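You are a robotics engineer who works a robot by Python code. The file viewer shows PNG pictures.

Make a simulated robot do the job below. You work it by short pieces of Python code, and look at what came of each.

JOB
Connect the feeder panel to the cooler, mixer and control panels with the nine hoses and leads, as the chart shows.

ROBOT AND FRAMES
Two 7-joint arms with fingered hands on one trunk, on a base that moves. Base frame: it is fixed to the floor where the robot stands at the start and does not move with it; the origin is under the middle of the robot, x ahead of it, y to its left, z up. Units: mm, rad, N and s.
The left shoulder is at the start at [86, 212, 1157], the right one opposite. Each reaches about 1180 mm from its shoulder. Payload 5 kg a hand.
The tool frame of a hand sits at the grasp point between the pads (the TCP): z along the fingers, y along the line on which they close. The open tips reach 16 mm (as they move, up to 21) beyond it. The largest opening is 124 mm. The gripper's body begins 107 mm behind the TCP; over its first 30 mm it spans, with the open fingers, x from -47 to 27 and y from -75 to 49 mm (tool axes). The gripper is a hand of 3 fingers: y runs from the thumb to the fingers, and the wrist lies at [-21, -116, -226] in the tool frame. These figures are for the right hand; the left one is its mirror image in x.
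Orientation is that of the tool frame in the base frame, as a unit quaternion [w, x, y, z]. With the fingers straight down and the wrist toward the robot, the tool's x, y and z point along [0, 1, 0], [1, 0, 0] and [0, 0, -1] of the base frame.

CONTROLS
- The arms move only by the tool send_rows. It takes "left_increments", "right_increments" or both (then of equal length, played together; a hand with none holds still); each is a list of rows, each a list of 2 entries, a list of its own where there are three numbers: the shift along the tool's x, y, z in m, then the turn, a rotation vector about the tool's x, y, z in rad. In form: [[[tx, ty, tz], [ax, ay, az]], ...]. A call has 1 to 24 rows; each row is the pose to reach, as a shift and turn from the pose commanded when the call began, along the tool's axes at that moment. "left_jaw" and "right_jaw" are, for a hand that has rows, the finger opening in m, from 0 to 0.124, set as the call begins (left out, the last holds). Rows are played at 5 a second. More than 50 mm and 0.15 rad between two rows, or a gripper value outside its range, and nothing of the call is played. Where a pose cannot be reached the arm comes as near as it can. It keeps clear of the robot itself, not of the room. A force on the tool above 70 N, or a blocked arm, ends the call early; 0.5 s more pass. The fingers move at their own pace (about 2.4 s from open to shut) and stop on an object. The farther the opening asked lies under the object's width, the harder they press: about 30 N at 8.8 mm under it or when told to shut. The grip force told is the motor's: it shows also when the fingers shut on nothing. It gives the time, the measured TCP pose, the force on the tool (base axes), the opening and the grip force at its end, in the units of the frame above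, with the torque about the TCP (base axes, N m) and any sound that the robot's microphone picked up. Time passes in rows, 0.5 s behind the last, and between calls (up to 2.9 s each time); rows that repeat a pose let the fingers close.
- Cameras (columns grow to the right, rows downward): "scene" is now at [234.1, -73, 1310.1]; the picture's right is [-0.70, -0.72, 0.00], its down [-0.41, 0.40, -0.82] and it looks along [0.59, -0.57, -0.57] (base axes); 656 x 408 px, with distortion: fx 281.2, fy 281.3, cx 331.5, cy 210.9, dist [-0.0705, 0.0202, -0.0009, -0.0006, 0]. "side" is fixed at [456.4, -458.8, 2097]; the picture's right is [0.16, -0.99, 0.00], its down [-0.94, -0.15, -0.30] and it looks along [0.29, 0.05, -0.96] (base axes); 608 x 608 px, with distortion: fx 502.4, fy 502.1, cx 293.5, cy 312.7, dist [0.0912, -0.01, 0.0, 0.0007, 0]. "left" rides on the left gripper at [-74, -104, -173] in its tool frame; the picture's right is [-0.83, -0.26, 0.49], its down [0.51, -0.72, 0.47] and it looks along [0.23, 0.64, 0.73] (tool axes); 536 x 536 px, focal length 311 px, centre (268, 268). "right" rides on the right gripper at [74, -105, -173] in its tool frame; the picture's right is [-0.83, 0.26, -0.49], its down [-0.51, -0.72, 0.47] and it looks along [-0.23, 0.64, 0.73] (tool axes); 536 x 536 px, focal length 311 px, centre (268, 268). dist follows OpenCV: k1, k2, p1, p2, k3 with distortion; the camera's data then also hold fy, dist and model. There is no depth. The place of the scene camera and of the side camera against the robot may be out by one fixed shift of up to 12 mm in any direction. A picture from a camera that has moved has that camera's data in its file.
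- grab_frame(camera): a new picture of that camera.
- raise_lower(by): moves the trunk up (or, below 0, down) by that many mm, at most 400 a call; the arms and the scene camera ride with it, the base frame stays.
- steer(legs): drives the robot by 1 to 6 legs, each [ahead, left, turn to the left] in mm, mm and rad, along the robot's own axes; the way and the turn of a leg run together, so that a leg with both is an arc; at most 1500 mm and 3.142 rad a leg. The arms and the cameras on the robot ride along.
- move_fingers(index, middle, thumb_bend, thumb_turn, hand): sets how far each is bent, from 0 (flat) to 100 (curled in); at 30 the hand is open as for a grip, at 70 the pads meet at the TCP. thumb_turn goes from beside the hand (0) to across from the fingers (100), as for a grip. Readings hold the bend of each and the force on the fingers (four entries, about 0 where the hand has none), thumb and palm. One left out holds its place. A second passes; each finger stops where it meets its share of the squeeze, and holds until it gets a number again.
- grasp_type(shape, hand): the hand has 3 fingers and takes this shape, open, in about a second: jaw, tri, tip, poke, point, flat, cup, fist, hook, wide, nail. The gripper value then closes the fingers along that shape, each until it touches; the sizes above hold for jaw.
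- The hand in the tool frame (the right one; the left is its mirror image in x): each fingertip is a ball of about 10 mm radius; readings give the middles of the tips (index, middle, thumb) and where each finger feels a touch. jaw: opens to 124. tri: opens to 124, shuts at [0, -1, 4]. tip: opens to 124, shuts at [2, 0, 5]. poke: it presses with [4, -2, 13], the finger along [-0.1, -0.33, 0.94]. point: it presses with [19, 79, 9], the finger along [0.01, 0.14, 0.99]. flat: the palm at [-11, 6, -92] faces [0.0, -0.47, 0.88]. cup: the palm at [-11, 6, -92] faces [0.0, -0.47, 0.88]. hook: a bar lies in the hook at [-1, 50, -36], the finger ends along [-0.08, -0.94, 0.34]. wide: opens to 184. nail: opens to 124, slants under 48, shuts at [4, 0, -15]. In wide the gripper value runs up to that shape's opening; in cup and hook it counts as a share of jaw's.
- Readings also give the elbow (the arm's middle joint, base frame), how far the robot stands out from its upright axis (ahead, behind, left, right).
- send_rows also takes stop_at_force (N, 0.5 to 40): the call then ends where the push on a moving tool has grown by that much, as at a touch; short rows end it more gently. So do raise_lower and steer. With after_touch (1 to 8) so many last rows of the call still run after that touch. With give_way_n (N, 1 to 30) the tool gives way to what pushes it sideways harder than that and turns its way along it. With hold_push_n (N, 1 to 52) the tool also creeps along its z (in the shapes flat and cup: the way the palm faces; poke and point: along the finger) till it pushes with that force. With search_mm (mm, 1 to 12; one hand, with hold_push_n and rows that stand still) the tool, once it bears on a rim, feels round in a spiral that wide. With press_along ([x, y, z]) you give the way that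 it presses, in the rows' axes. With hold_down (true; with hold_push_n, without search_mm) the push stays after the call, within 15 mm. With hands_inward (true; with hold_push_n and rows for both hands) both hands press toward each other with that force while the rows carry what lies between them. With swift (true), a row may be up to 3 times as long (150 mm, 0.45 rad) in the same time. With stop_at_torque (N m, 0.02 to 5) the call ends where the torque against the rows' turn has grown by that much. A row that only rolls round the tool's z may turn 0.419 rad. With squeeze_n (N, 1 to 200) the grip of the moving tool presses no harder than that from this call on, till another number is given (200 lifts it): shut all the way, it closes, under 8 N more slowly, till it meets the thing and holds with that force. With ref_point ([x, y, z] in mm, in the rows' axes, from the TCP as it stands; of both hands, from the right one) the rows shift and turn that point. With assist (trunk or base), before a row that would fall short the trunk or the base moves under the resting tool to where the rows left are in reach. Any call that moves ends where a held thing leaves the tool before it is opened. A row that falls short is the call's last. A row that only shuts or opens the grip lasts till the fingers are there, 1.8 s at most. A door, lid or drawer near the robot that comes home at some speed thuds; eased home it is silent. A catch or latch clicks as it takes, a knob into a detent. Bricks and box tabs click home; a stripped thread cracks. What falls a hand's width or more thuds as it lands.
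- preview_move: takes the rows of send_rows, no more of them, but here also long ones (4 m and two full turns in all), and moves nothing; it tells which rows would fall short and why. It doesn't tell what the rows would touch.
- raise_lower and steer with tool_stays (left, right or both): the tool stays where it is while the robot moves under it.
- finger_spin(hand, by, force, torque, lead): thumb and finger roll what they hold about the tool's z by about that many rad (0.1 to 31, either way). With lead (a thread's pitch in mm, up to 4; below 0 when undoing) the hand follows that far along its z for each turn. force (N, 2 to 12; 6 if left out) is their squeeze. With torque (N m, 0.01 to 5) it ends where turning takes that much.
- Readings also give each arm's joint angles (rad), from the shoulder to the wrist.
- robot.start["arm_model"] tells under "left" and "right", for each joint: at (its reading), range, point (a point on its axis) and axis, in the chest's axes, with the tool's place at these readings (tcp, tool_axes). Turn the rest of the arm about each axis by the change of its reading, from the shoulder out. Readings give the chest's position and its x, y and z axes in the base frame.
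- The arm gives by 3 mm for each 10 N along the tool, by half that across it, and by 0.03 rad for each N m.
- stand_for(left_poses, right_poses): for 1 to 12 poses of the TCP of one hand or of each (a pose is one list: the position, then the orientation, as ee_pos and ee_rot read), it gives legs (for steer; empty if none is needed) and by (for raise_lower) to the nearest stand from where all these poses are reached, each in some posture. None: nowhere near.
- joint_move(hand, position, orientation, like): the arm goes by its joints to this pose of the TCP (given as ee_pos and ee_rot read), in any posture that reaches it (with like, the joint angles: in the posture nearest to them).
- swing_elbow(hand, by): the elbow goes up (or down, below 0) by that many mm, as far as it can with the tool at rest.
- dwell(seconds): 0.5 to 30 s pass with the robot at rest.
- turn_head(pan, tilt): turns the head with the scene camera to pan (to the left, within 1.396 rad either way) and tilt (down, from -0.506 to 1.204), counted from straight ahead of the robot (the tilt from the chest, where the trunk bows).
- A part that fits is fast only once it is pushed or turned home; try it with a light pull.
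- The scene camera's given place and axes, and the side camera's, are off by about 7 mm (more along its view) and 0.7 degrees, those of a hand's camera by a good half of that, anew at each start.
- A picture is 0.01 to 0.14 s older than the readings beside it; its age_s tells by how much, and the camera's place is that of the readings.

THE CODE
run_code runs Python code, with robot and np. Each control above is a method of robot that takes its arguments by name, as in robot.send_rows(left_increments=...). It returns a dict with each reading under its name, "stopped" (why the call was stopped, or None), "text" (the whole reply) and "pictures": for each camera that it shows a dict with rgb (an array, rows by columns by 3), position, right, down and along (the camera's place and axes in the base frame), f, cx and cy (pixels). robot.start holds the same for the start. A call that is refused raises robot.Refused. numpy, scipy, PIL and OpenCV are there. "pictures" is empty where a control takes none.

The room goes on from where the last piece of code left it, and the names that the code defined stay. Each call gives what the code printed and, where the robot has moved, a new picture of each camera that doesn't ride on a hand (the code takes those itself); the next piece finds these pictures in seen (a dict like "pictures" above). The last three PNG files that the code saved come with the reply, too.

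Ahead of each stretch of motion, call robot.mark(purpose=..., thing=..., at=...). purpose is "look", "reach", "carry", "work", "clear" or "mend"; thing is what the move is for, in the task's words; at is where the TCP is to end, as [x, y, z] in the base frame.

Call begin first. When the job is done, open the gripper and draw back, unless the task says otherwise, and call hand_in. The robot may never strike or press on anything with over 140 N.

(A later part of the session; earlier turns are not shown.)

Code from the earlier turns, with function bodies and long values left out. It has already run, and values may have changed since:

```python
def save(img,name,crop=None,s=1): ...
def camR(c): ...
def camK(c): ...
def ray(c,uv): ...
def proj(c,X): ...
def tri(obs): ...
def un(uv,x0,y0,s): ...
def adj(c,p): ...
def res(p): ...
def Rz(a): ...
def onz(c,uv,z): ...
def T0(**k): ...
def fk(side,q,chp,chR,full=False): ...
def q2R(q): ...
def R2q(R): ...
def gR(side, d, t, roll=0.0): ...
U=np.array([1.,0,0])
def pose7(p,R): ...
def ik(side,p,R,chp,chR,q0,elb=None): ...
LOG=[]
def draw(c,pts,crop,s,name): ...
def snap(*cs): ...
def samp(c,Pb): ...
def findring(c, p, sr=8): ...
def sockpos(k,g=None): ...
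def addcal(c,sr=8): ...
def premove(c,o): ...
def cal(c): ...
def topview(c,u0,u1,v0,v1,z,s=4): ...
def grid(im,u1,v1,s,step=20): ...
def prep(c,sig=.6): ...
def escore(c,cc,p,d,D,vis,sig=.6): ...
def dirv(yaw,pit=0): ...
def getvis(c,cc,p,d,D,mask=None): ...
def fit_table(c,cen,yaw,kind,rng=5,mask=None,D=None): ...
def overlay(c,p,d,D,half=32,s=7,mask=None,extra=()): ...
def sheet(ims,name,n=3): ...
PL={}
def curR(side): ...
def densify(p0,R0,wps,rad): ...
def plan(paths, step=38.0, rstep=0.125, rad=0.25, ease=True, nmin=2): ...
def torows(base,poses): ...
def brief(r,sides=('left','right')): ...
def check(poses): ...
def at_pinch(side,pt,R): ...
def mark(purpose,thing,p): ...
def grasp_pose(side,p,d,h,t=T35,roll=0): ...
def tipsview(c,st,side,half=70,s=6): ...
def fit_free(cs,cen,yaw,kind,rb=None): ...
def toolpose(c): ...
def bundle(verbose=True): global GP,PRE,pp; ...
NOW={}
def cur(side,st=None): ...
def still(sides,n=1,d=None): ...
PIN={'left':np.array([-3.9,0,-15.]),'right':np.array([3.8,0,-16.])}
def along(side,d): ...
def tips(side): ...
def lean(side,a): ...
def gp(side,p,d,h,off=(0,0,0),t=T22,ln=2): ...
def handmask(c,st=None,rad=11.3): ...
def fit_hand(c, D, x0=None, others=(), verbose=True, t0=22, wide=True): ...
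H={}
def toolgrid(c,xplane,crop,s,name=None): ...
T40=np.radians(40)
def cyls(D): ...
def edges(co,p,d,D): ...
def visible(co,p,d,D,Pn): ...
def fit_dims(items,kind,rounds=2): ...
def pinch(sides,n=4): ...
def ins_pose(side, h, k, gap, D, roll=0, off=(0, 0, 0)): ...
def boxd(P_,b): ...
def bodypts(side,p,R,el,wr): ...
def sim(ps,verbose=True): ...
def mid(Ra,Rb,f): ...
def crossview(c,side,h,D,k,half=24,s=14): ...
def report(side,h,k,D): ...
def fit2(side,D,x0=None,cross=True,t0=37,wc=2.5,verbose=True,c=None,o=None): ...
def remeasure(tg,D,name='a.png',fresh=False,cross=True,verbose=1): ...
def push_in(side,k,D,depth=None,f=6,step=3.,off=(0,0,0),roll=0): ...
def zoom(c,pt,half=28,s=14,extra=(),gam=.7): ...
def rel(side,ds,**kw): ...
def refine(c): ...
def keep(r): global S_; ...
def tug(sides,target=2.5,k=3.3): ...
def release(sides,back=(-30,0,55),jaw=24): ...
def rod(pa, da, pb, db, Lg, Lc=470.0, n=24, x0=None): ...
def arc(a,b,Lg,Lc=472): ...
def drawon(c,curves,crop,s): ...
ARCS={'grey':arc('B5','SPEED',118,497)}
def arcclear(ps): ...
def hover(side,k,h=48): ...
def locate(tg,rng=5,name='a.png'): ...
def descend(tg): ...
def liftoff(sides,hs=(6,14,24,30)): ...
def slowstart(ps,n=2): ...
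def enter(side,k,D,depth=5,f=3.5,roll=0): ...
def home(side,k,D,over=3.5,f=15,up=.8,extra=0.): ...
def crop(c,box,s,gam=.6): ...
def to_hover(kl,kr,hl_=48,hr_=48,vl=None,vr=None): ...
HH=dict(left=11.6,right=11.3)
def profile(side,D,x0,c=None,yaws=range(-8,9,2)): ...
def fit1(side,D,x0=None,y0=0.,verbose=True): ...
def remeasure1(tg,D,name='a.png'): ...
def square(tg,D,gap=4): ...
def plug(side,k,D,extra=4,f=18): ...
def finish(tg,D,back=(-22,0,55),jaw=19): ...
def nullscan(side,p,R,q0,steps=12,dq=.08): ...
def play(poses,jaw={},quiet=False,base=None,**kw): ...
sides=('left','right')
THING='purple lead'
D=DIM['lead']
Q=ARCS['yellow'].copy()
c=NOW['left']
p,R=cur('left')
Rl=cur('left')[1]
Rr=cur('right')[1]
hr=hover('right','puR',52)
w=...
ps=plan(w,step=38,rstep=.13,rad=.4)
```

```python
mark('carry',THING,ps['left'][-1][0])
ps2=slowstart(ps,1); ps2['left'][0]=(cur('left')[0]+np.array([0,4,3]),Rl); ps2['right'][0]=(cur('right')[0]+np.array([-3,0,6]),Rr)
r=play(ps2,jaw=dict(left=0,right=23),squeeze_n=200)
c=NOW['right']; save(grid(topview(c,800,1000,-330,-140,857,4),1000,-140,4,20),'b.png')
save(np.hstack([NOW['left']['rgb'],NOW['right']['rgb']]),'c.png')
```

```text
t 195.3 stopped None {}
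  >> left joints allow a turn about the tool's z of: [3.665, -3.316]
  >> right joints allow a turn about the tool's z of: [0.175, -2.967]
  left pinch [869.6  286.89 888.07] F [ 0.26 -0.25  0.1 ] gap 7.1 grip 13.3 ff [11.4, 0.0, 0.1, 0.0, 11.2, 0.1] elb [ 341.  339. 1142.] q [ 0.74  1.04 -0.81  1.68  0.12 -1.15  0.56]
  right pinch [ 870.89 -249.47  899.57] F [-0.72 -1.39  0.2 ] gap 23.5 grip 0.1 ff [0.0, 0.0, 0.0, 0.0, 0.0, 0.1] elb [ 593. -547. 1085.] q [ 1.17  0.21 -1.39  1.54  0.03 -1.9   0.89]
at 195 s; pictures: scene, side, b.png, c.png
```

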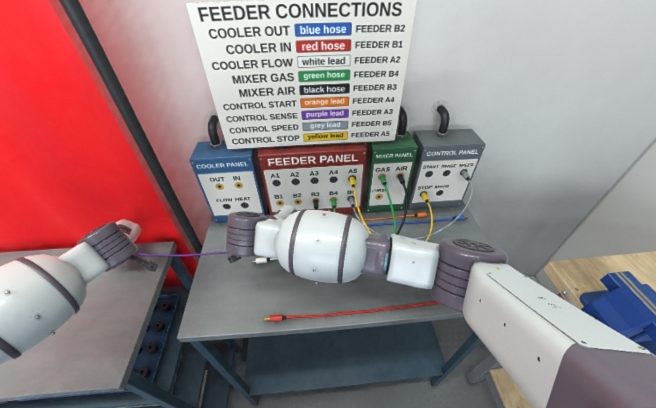

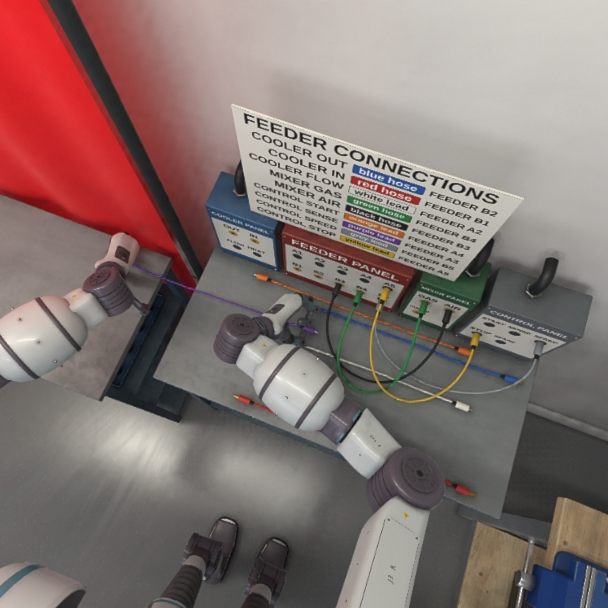

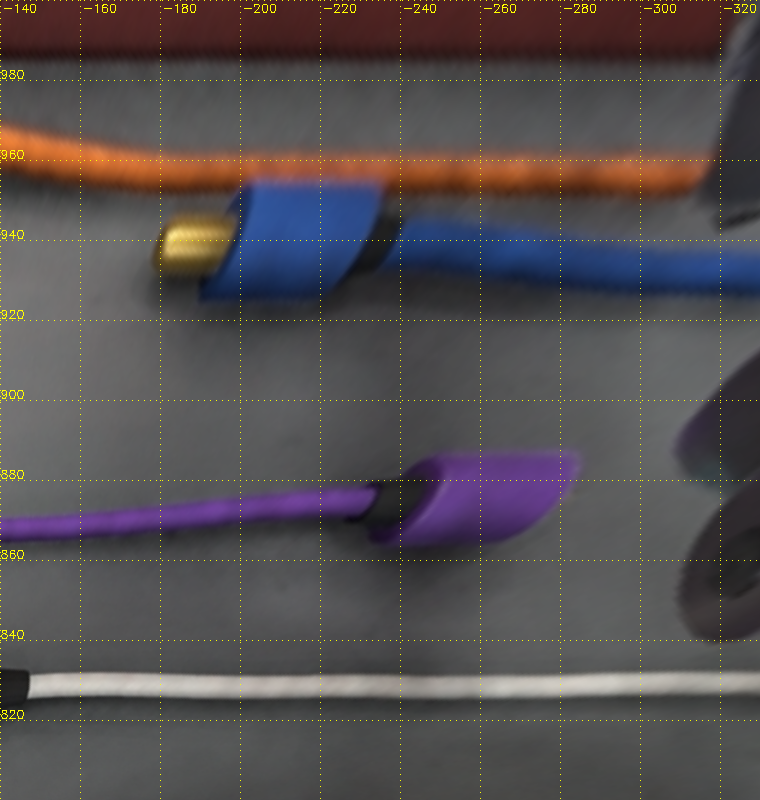

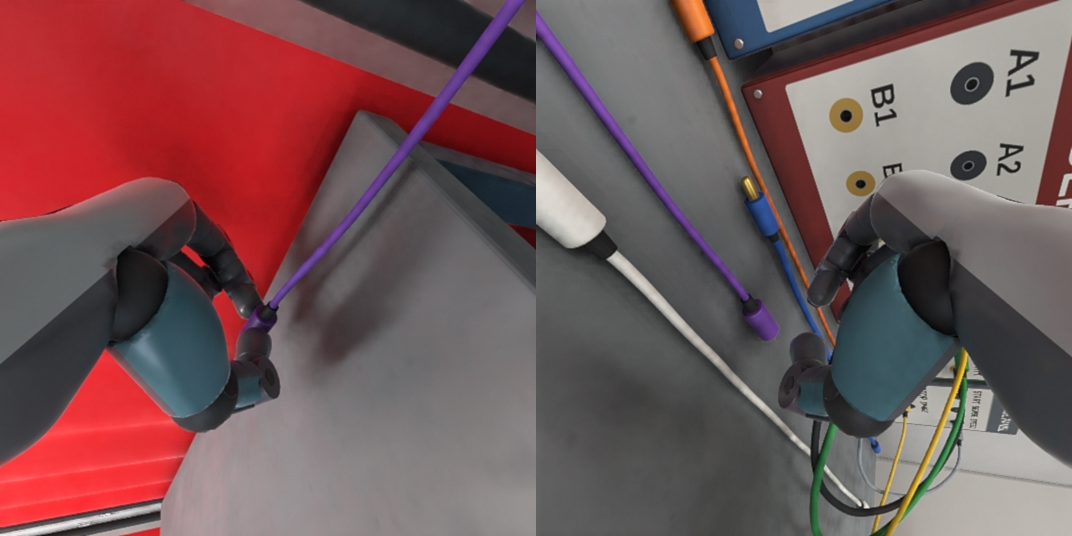

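```python
PL['puR']=(np.array([874,-271,857.6]),np.array([0,-1.,0])); locate(dict(right='puR'),name='b.png')
assert np.linalg.norm(PL['puR'][0][:2]-[874,-271])<7
mark('reach',THING,gp('right',*PL['puR'],HH['right'],t=T40,ln=4)[0])
r=descend(dict(right='puR')); tips('right')
p,R=cur('right')
if (p+R@PIN['right'])[2]<864.5:
    pinch(('right',),3)
    if S_['right_finger_gap']>5:
        mark('carry',THING,sockpos('SENSE')-U*40)
        p,R=cur('right'); play(dict(right=[(p+np.array([0,.15*h,h]),R) for h in(4,10,14)]))
        H['right']=fit2('right',D,cross=False); H['left']=fit2('left',D,H['left']['x'],cross=False); sheet([H[s_]['im'] for s_ in sides],'a.png')
```

```text
puR [ 873.98 -254.46  857.6 ] yaw -89.5 moved [-0.02  1.54] score 4.07
t 197.3 stopped None {}
  >> right joints allow a turn about the tool's z of: [0.349, -2.967]
  right pinch [ 874.4  -248.42  862.28] F [ 0.18 -0.37  1.  ] gap 23.6 grip 0.1 ff [0.0, 0.0, 0.0, 0.0, 0.7, 0.0] elb [ 579. -545. 1068.] q [ 1.13  0.2  -1.4   1.49 -0.   -1.83  0.92]
 tips right [array([ 896.17, -247.5 ,  861.97]), array([ 852.26, -248.35,  861.86])] touch [None, None, array([ 859.39, -249.23,  849.71])]
t 198.0 stopped None {}
  >> right joints allow a turn about the tool's z of: [0.349, -2.967]
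  right pinch [ 874.11 -247.8   862.15] F [-0.97  0.71  3.  ] gap 24.2 grip 0.1 ff [0.0, 0.1, 0.0, 0.0, 2.6, 0.0] elb [ 579. -545. 1068.] q [ 1.13  0.2  -1.4   1.49 -0.   -1.83  0.92]
 tips right [array([ 895.89, -246.86,  861.84]), array([ 851.84, -249.83,  861.11])] touch [None, None, array([ 859.45, -249.62,  849.15])]
t 199.7 stopped None {}
  >> right joints allow a turn about the tool's z of: [0.349, -2.967]
  right pinch [ 874.47 -248.8   862.37] F [ 0.34 -1.56  4.2 ] gap 9.4 grip 4.5 ff [7.9, 0.0, 0.0, 0.0, 4.3, 0.0] elb [ 579. -547. 1069.] q [ 1.13  0.2  -1.4   1.49 -0.   -1.83  0.92]
 tips right [array([ 888.55, -247.43,  860.44]), array([ 857.35, -249.16,  862.03])] touch [array([ 881.76, -249.96,  855.2 ]), None, array([ 866.48, -248.79,  859.34])]
t 200.8 stopped None {}
  >> right joints allow a turn about the tool's z of: [0.349, -2.967]
  right pinch [ 874.54 -247.61  875.27] F [-0.42 -0.4  -0.4 ] gap 9.4 grip 3.4 ff [3.0, 0.0, 0.0, 0.0, 2.9, 0.1] elb [ 585. -545. 1072.] q [ 1.14  0.21 -1.39  1.51  0.   -1.85  0.9 ]
right s at pinch -22.9 y 0.8 below 4.5 slant 37.8 yaw -2.4 shift [0.05 0.  ]
left s at pinch -18.9 y 0.4 below 5.2 slant 31.5 yaw -0.1 shift [ 0.07 -0.  ]
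at 201 s; pictures: scene, side, b.png, a.png
```

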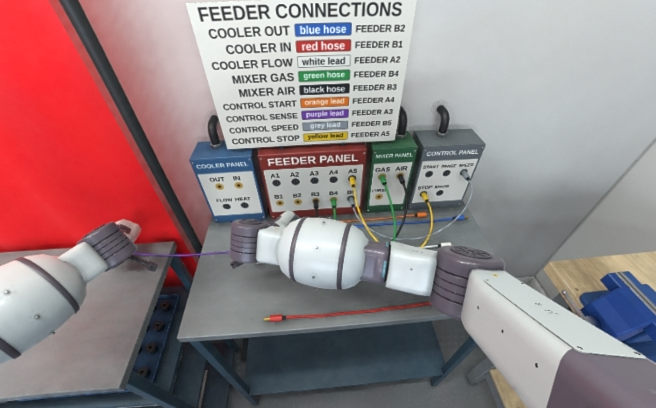

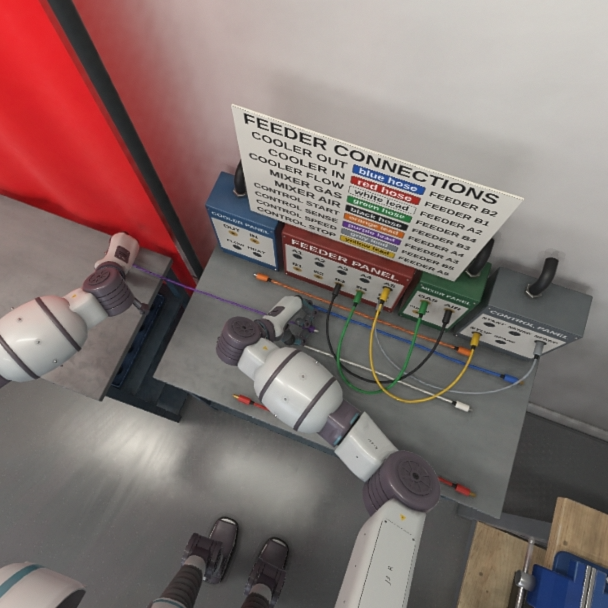

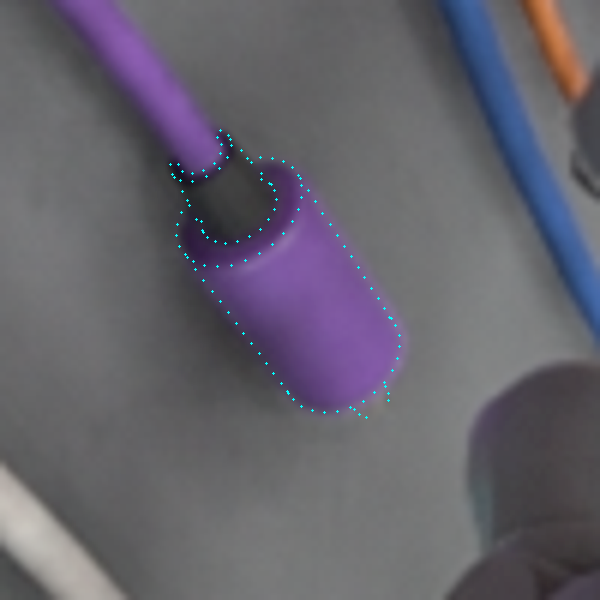

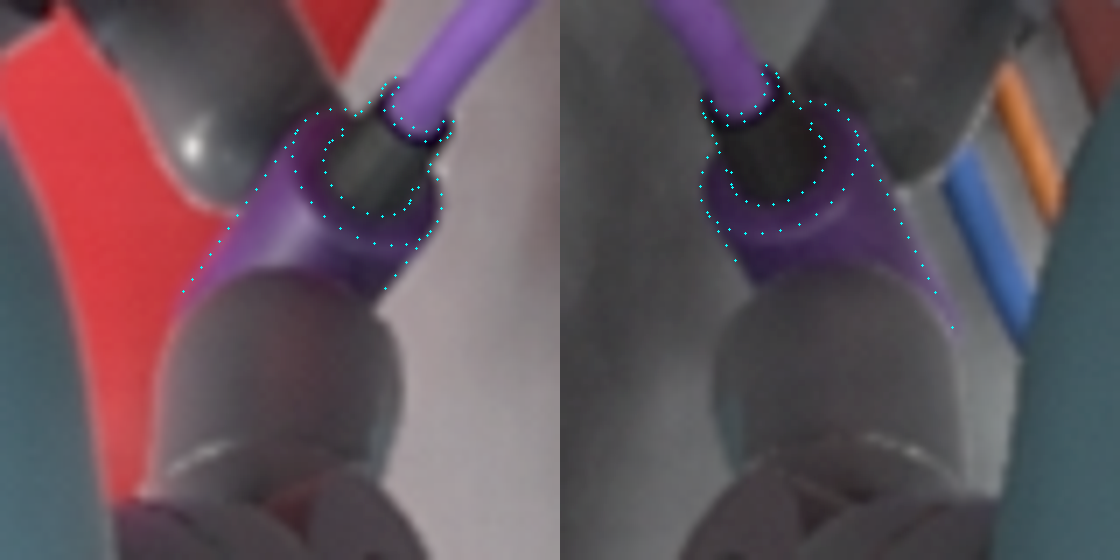

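```python
TG=dict(left='A3',right='SENSE'); ROLL=dict(left=0,right=lean('right',-6))
el=ins_pose('left',H['left'],'A3',14,D,ROLL['left']); er=ins_pose('right',H['right'],'SENSE',14,D,ROLL['right'])
Rl=cur('left')[1]; Rr=cur('right')[1]
w=dict(left=[at_pinch('left',(850,268,995),mid(Rl,el[1],.08)),at_pinch('left',(850,25,1090),mid(Rl,el[1],.5)),at_pinch('left',(898,-255,1070),mid(Rl,el[1],.92)),el],
       right=[at_pinch('right',(850,-250,995),mid(Rr,er[1],.08)),at_pinch('right',(850,-445,1090),mid(Rr,er[1],.5)),at_pinch('right',(898,-670,1070),mid(Rr,er[1],.92)),er])
ps=plan(w,step=38,rstep=.11,rad=.4); print(check(ps)); sim(ps); arcclear(ps)
def spans(ps):
    out=[]
    for (pl,Rl_),(pr,Rr_) in zip(ps['left'],ps['right']):
        a=pl+Rl_@(H['left']['a']-40*H['left']['d']); b=pr+Rr_@(H['right']['a']-40*H['right']['d']); out.append(round(np.linalg.norm(a-b)))
    print('tail spans',out)
spans(ps); spans({s:[cur(s)] for s in sides})
Q=arc('A3','SENSE',118,497); print(np.round(Q[::2]).tolist())
```

```text
every row is in reach
left fingertips at the last pose, as now bent (base frame): [[862.0, -498.0, 1007.0], [852.0, -479.0, 1066.0], [870.0, -470.0, 1012.0]]
right fingertips at the last pose, as now bent (base frame): [[775.0, -863.0, 1004.0], [757.0, -872.0, 1057.0], [772.0, -893.0, 1011.0]]
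 sim left joint margin 0.41 (j4) least clearance (45, 'panel', 11) elbow [ 564.  150. 1137.]
 sim right joint margin 0.07 (j6) least clearance (52, 'panel', 11) elbow [ 418. -906. 1268.]
 arm to arm 174 row 0 (np.int64(5), np.int64(5)) rows 22 pinch span max 532
 arcs left {}
 arcs right {'grey': (9, 21, 12), 'black': (32, 0, 14)}
tail spans [494, 489, 484, 476, 471, 466, 461, 456, 451, 447, 442, 438, 434, 430, 426, 422, 419, 418, 413, 408, 406, 405]
tail spans [497]
[[953.0, -287.0, 1003.0], [916.0, -301.0, 996.0], [891.0, -332.0, 982.0], [877.0, -368.0, 969.0], [869.0, -408.0, 959.0], [865.0, -448.0, 952.0], [864.0, -490.0, 950.0], [865.0, -531.0, 952.0], [869.0, -572.0, 959.0], [877.0, -611.0, 969.0], [891.0, -648.0, 982.0], [915.0, -678.0, 996.0], [953.0, -692.0, 1003.0]]
at 201 s; pictures: scene, side
```

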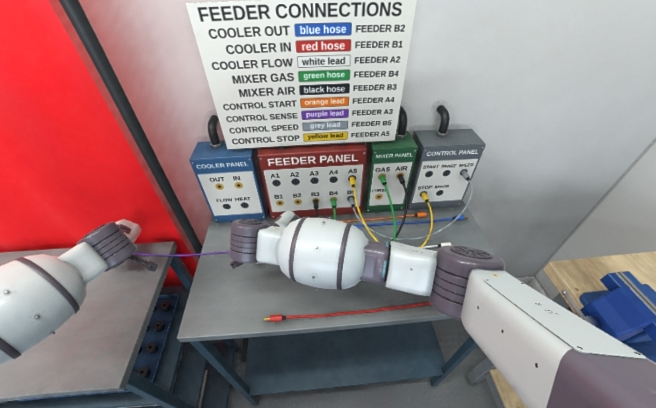

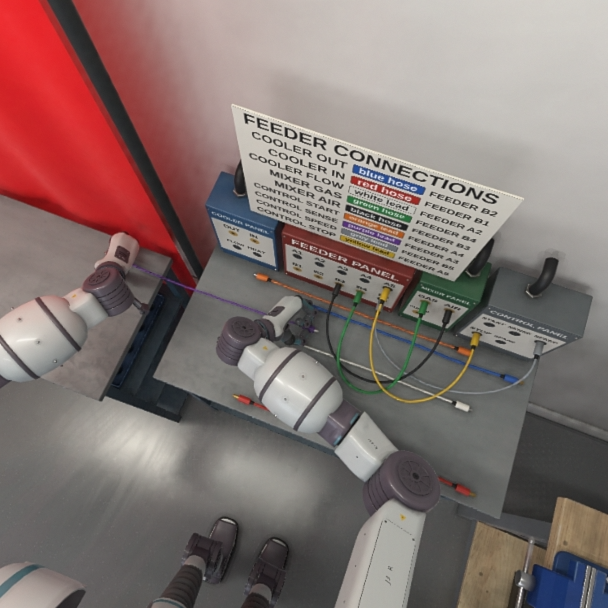

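```python
mark('carry',THING,er[0])
r=play(slowstart(ps),jaw=dict(right=0),squeeze_n=200)
remeasure(TG,D); save(np.hstack([NOW['left']['rgb'],NOW['right']['rgb']]),'c.png')
```

```text
t 206.7 stopped stopped in row 24 (left hand): the held thing left the tool; the commanded pose is now the measured one {}
  >> left joints allow a turn about the tool's z of: [2.967, -3.665]
  >> right joints allow a turn about the tool's z of: [0.698, -2.793]
  >> stopped in row 24 (left hand): the held thing left the tool; the commanded pose is now the measured one
  left pinch [ 950.79 -288.27 1008.45] F [0.  0.  0.6] gap 0.2 grip 14.4 ff [0.0, 0.1, 0.0, 0.0, 0.0, 0.0] elb [ 565.  148. 1136.] q [ 1.21  0.51 -1.06  1.59  1.15 -0.95 -0.89]
  right pinch [ 943.42 -690.24 1008.62] F [-1.53 -0.03 -0.6 ] gap 7.2 grip 13.0 ff [10.2, 0.0, 0.0, 0.0, 9.9, 0.0] elb [ 416. -907. 1262.] q [ 1.31  1.14 -1.24  1.49  1.91 -0.79 -1.76]
left s at pinch -19.0 y 0.7 below 5.6 slant 29.9 yaw -6.1 shift [-0.38 -0.2 ]
  left A3 tip-socket [-11.79   1.58   0.35] yaw 5.8 pitch 1.1
right s at pinch -19.2 y -0.6 below 5.1 slant 30.0 yaw 0.2 shift [-0.25 -0.6 ]
  right SENSE tip-socket [-18.33   0.97   3.35] yaw 3.1 pitch 7.3
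at 207 s; pictures: scene, side, a.png, c.png
```

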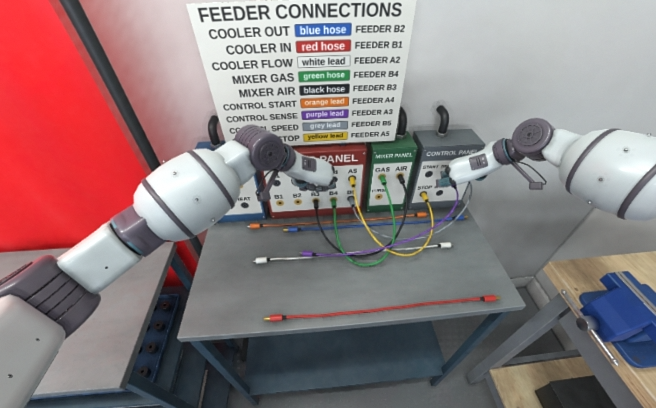

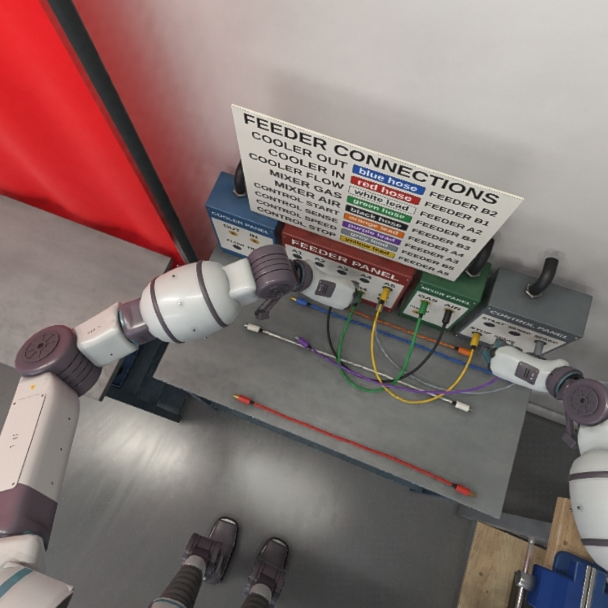

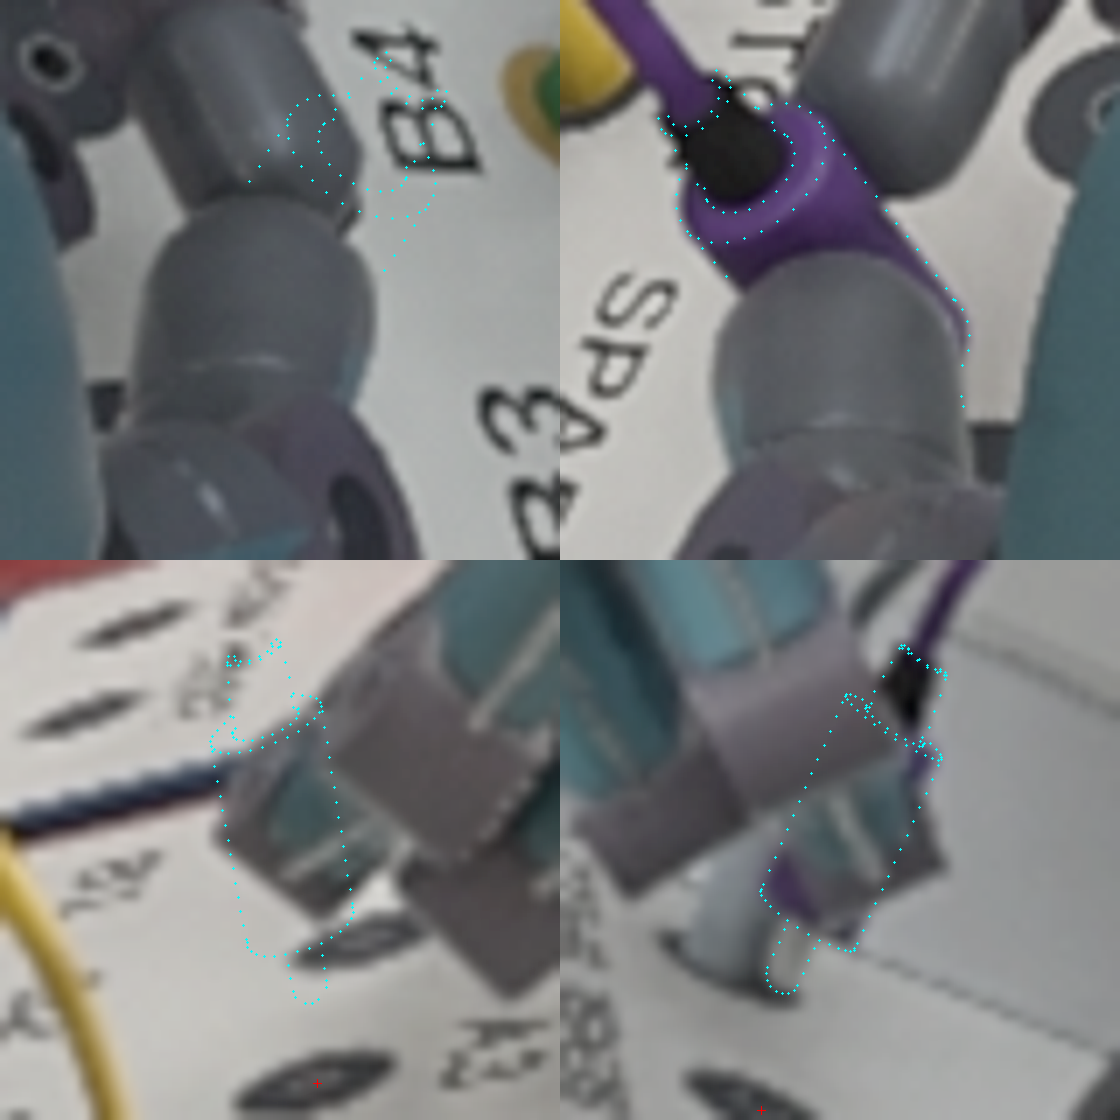

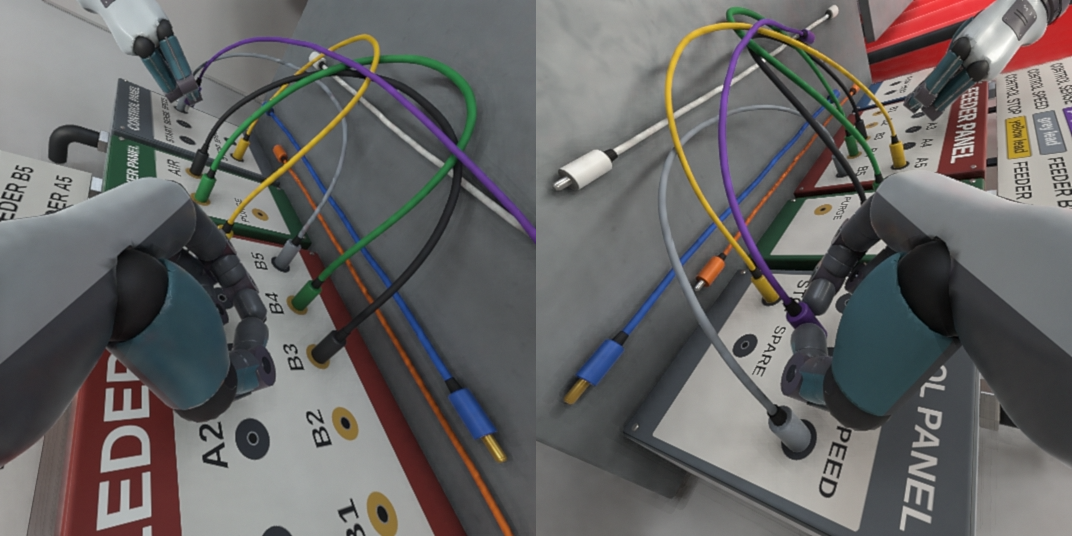

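```python
TG=dict(right='SENSE')
mark('work',THING,ins_pose('right',H['right'],'SENSE',-11,D,ROLL['right'])[0])
square(TG,D,gap=5); remeasure(TG,D)
```

```text
t 207.9 stopped stopped in row 1 (left hand): the held thing left the tool; the commanded pose is now the measured one {}
  >> right joints allow a turn about the tool's z of: [0.698, -2.793]
  >> stopped in row 1 (left hand): the held thing left the tool; the commanded pose is now the measured one
  right pinch [ 943.39 -690.33 1008.61] F [ 0.67 -0.26 -0.4 ] gap 7.2 grip 13.6 ff [10.5, 0.0, 0.1, 0.0, 10.4, 0.0] elb [ 416. -907. 1262.] q [ 1.31  1.14 -1.23  1.5   1.91 -0.79 -1.76]
right s at pinch -24.3 y 0.3 below 6.6 slant 32.1 yaw -9.4 shift [-0.07 -0.16]
  right SENSE tip-socket [-13.06  -4.39   2.21] yaw -6.7 pitch 6.1
at 208 s; pictures: scene, side, a.png
```

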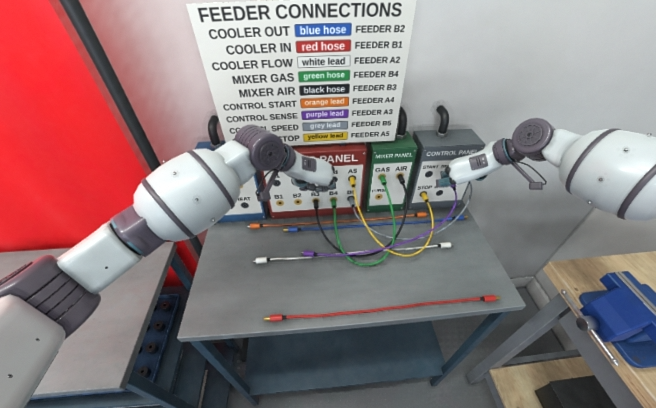

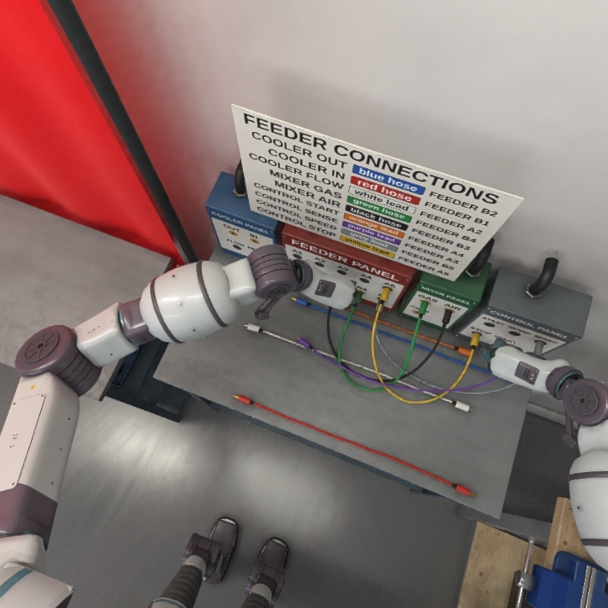

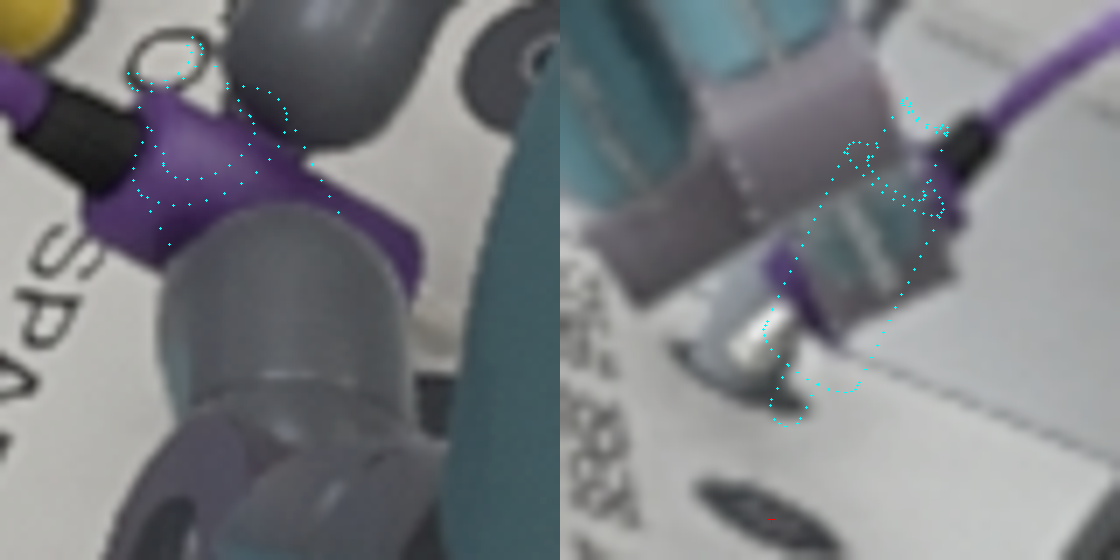

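```python
best=[]
for t0 in (0,8,15):
    h=fit2('right',D,np.array([0,.3,4.5,np.radians(t0)*20,0,0,0]),cross=True); report('right',h,'SENSE',D); best.append(h)
sheet([h['im'] for h in best]+[crossview(NOW['left'],'right',h,D,'SENSE',28,10) for h in best],'a.png',3)
cs=snap('scene','side'); save(crop(cs['scene'],(230,140,510,290),5,.8),'b.png'); save(np.hstack([NOW['left']['rgb'],NOW['right']['rgb']]),'c.png')
print(S_['text'])
```

```text
right s at pinch -16.5 y 2.2 below 1.6 slant -3.6 yaw -6.7 shift [0.48 0.46]
  right SENSE tip-socket [-27.     1.77  22.01] yaw -1.4 pitch 41.3
right s at pinch -16.2 y 0.0 below 7.5 slant 7.5 yaw -2.5 shift [-0.12  0.15]
  right SENSE tip-socket [-21.25   0.83  12.29] yaw 2.8 pitch 29.9
right s at pinch -20.4 y 0.6 below 5.6 slant 22.4 yaw 1.4 shift [-0.48 -0.05]
  right SENSE tip-socket [-16.8    3.09   7.66] yaw 5.2 pitch 14.7
t: 207.9
left_ee_pos: [878.2, -489.0, 998.1]
left_ee_rot: [0.03, 0.958, -0.105, 0.266]
left_wrist_force: [-0.1, -0.3, 0.0]
left_wrist_torque: [0.0, 0.04, 0.0]
left_finger_gap: 0.2
left_grasp_force: 30.1
left_shape: nail
left_bend: [76.0, 100.0, 55.0, 100.0]
left_finger forces: [0.0, 0.1, 0.0, 0.0, 0.1, 0.0]
left_fingertips: [[-8.1, 5.0, -15.1], [12.3, -3.0, -68.8], [-2.1, -8.4, -17.8]]
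left_joint angles: [1.211, 0.51, -1.061, 1.59, 1.147, -0.946, -0.888]
left_elbow: [583.8, 22.8, 1135.7]
right_ee_pos: [786.3, -879.5, 999.9]
right_ee_rot: [0.313, 0.068, 0.944, -0.079]
right_wrist_force: [0.6, -0.4, -0.4]
right_wrist_torque: [0.0, 0.0, -0.03]
right_finger_gap: 7.2
right_grasp_force: 13.6
right_shape: nail
right_bend: [74.0, 100.0, 50.0, 100.0]
right_finger forces: [10.5, 0.0, 0.1, 0.0, 10.4, 0.0]
right_fingertips: [[5.9, 13.1, -14.2], [-11.7, -3.4, -71.2], [2.5, -16.1, -15.6]]
right_touch: [[0.5, 5.6, -6.4], -, [-2.5, -9.3, -5.7]]
right_joint angles: [1.306, 1.141, -1.234, 1.496, 1.909, -0.794, -1.763]
right_elbow: [210.9, -975.6, 1262.4]
right joints allow a turn about the tool's z of: [0.698, -2.793]
trunk travel left (down, up): [-540.0, 24.0]
robot x, y, heading: [104.3, -307.3, -0.205]
stands out: [800.0, 260.0, 512.0, 713.0]
chest position: [113.4, -308.5, 1360.5]
chest axes: [[0.957, -0.1964, -0.2135], [0.201, 0.9796, 0.0], [0.2092, -0.0429, 0.9769]]
head pan, tilt: [-0.098, 0.78]
stopped in row 1 (left hand): the held thing left the tool; the commanded pose is now the measured one
at 211 s; pictures: a.png, b.png, c.png
```

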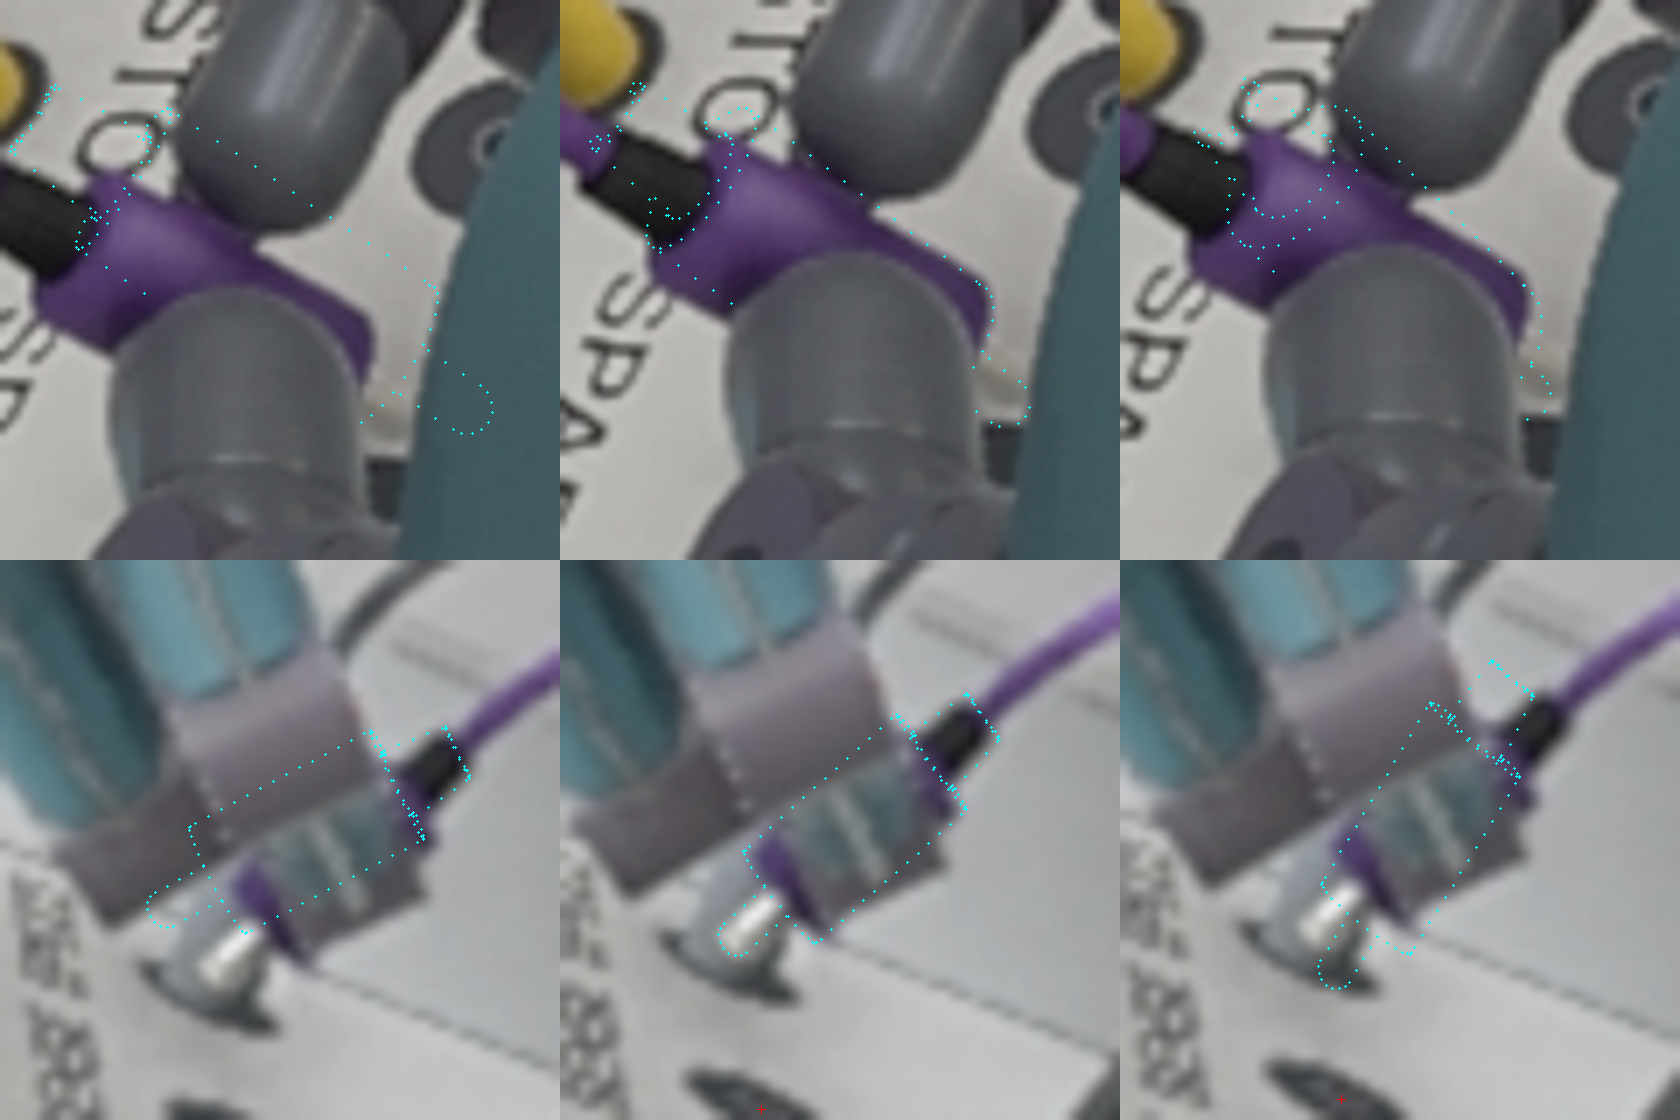

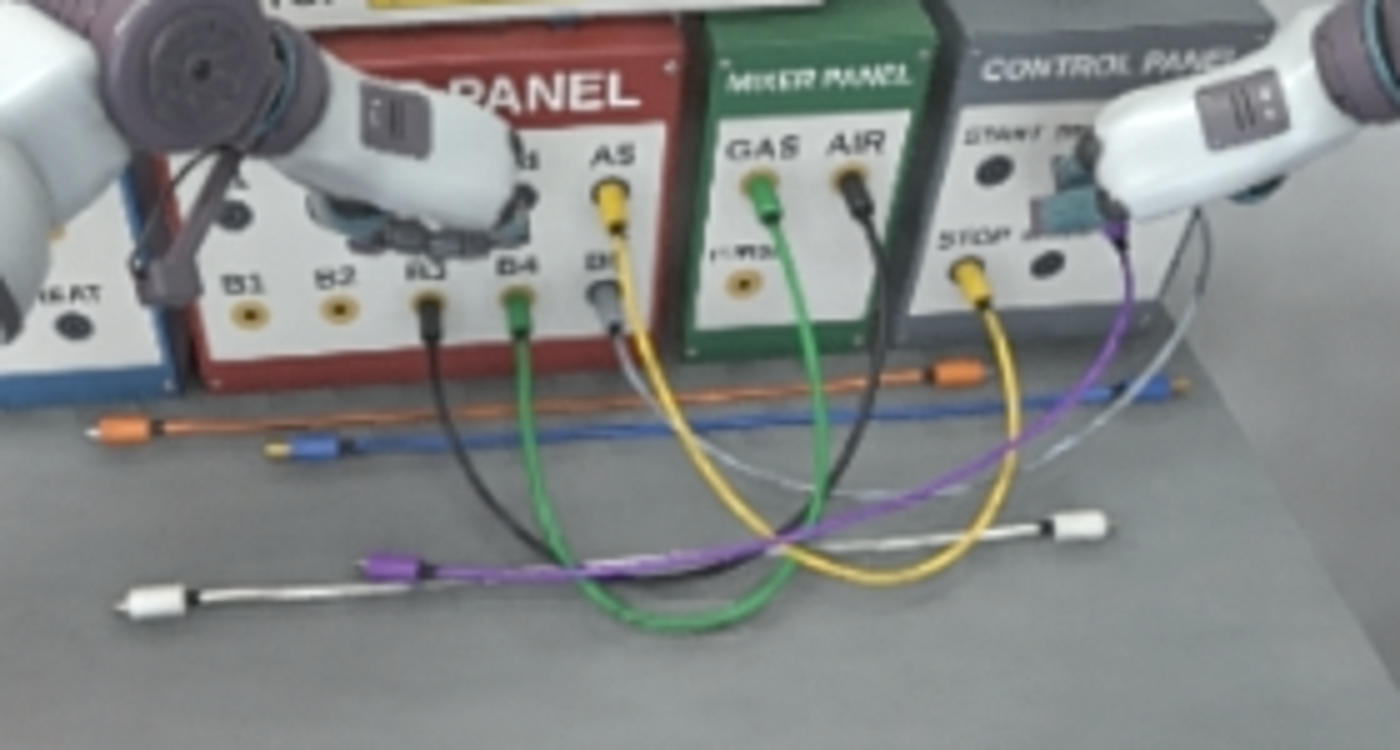

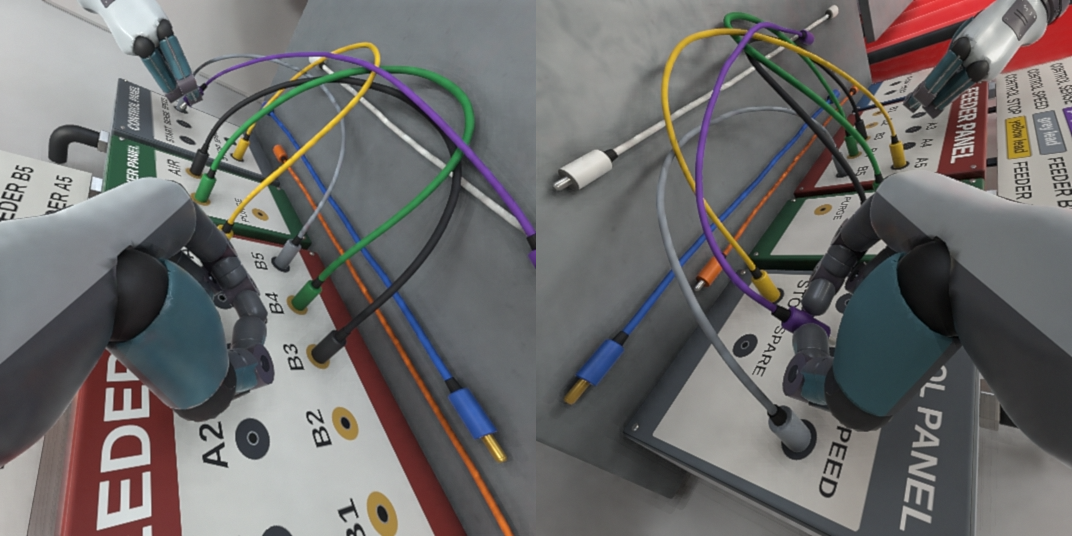

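```python
def fresh():
    for s_ in('left','right'):
        r=robot.grab_frame(camera=s_); c=dict(r['pictures'][s_]); c['name']=s_; c['st']=LOG[-1]; NOW[s_]=c; refine(c)
    return r
r=fresh(); print({k:v for k,v in r.items() if k not in('pictures',)})
h=fit2('right',D,best[1]['x'],cross=True); report('right',h,'SENSE',D)
sheet([h['im'],crossview(NOW['left'],'right',h,D,'SENSE',28,10)],'a.png',2); save(np.hstack([NOW['left']['rgb'],NOW['right']['rgb']]),'c.png')
cs=snap('scene','side'); save(crop(cs['side'],(230,270,520,430),5,.8),'b.png')
```

```text
{'stopped': None, 'text': 'taken', 'taken': ''}
right s at pinch -16.5 y 0.1 below 8.7 slant 2.7 yaw -3.4 shift [-0.14 -0.32]
  right SENSE tip-socket [-21.03   0.65  13.88] yaw 2.2 pitch 34.8
at 218 s; pictures: a.png, c.png, b.png
```

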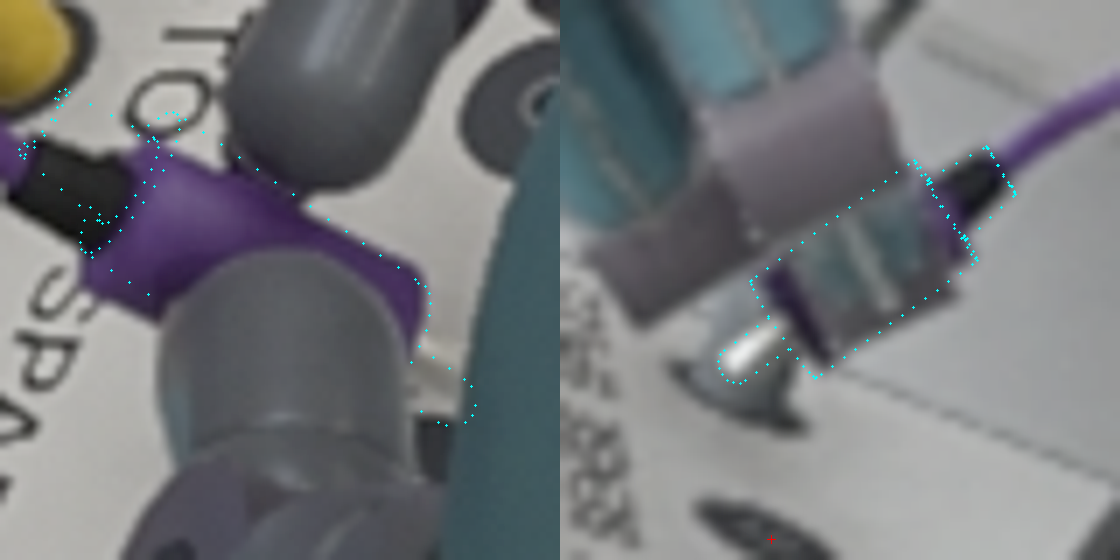

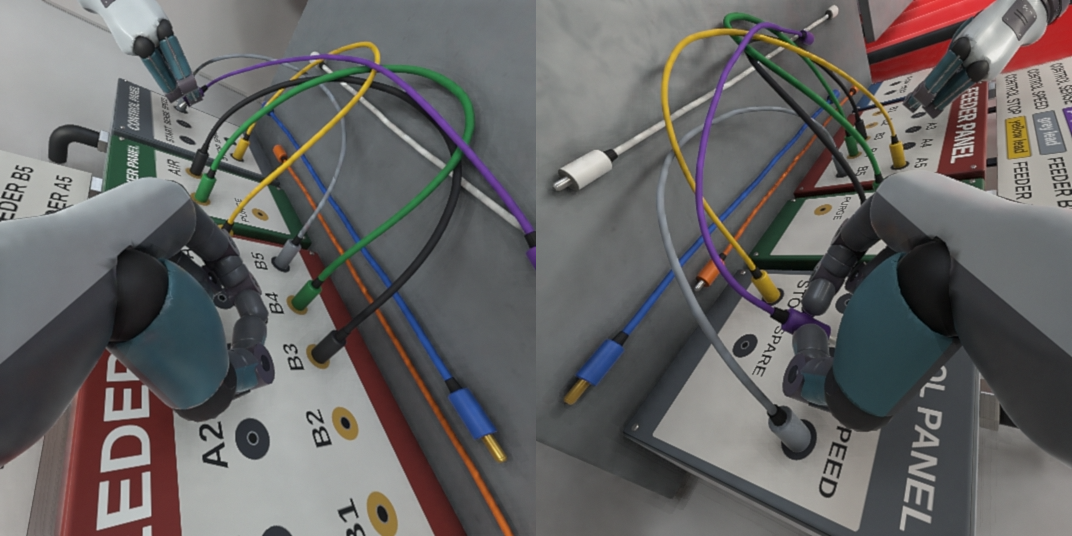

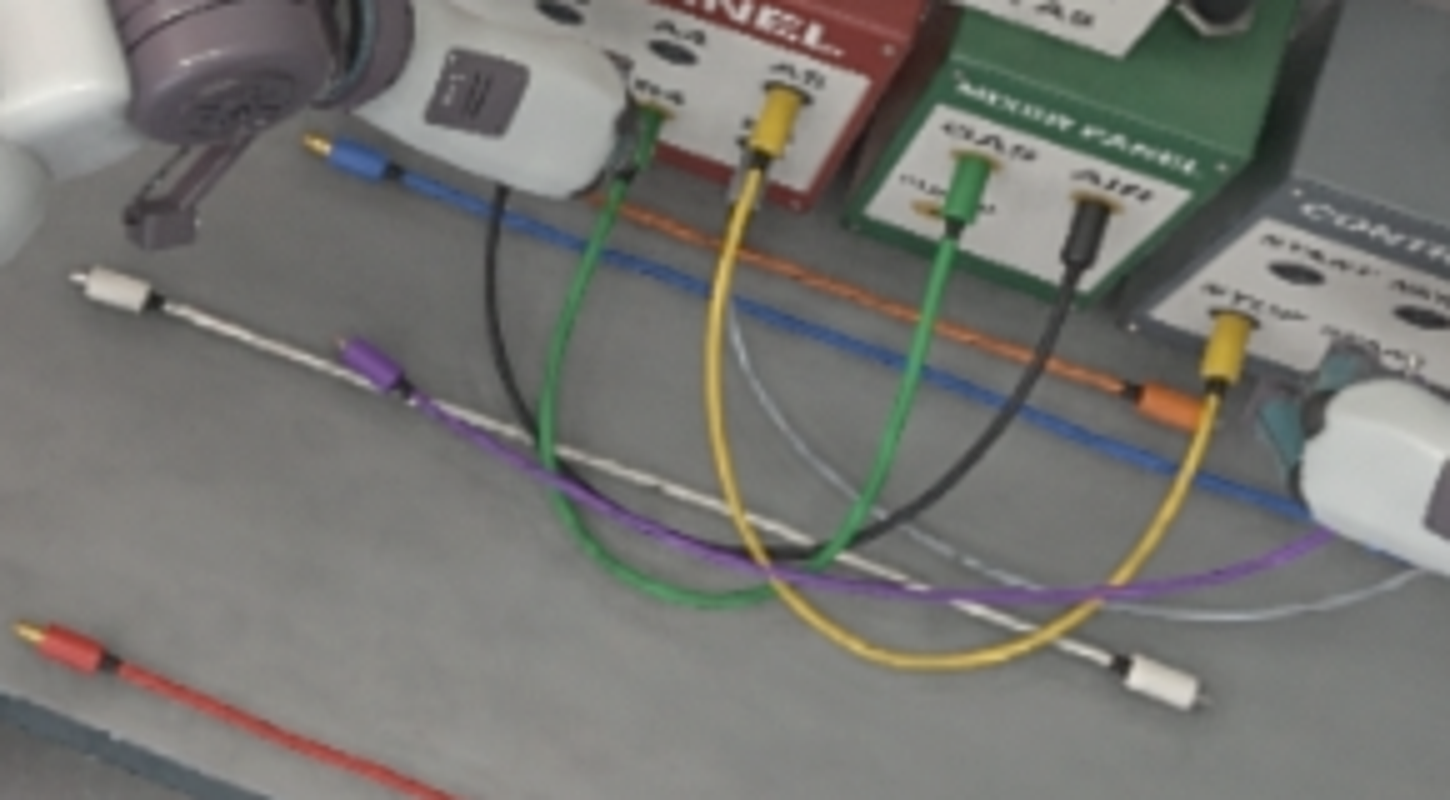

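```python
sheet([zoom(cs['side'],(838,-245,862),24,12),zoom(cs['scene'],(838,-245,862),24,12),zoom(NOW['right'],(838,-245,862),24,12)],'a.png',3)
save(grid(topview(cs['side'],740,940,-400,-100,860,4),940,-100,4,20),'b.png')
```

```text
at 218 s; pictures: a.png, b.png
```

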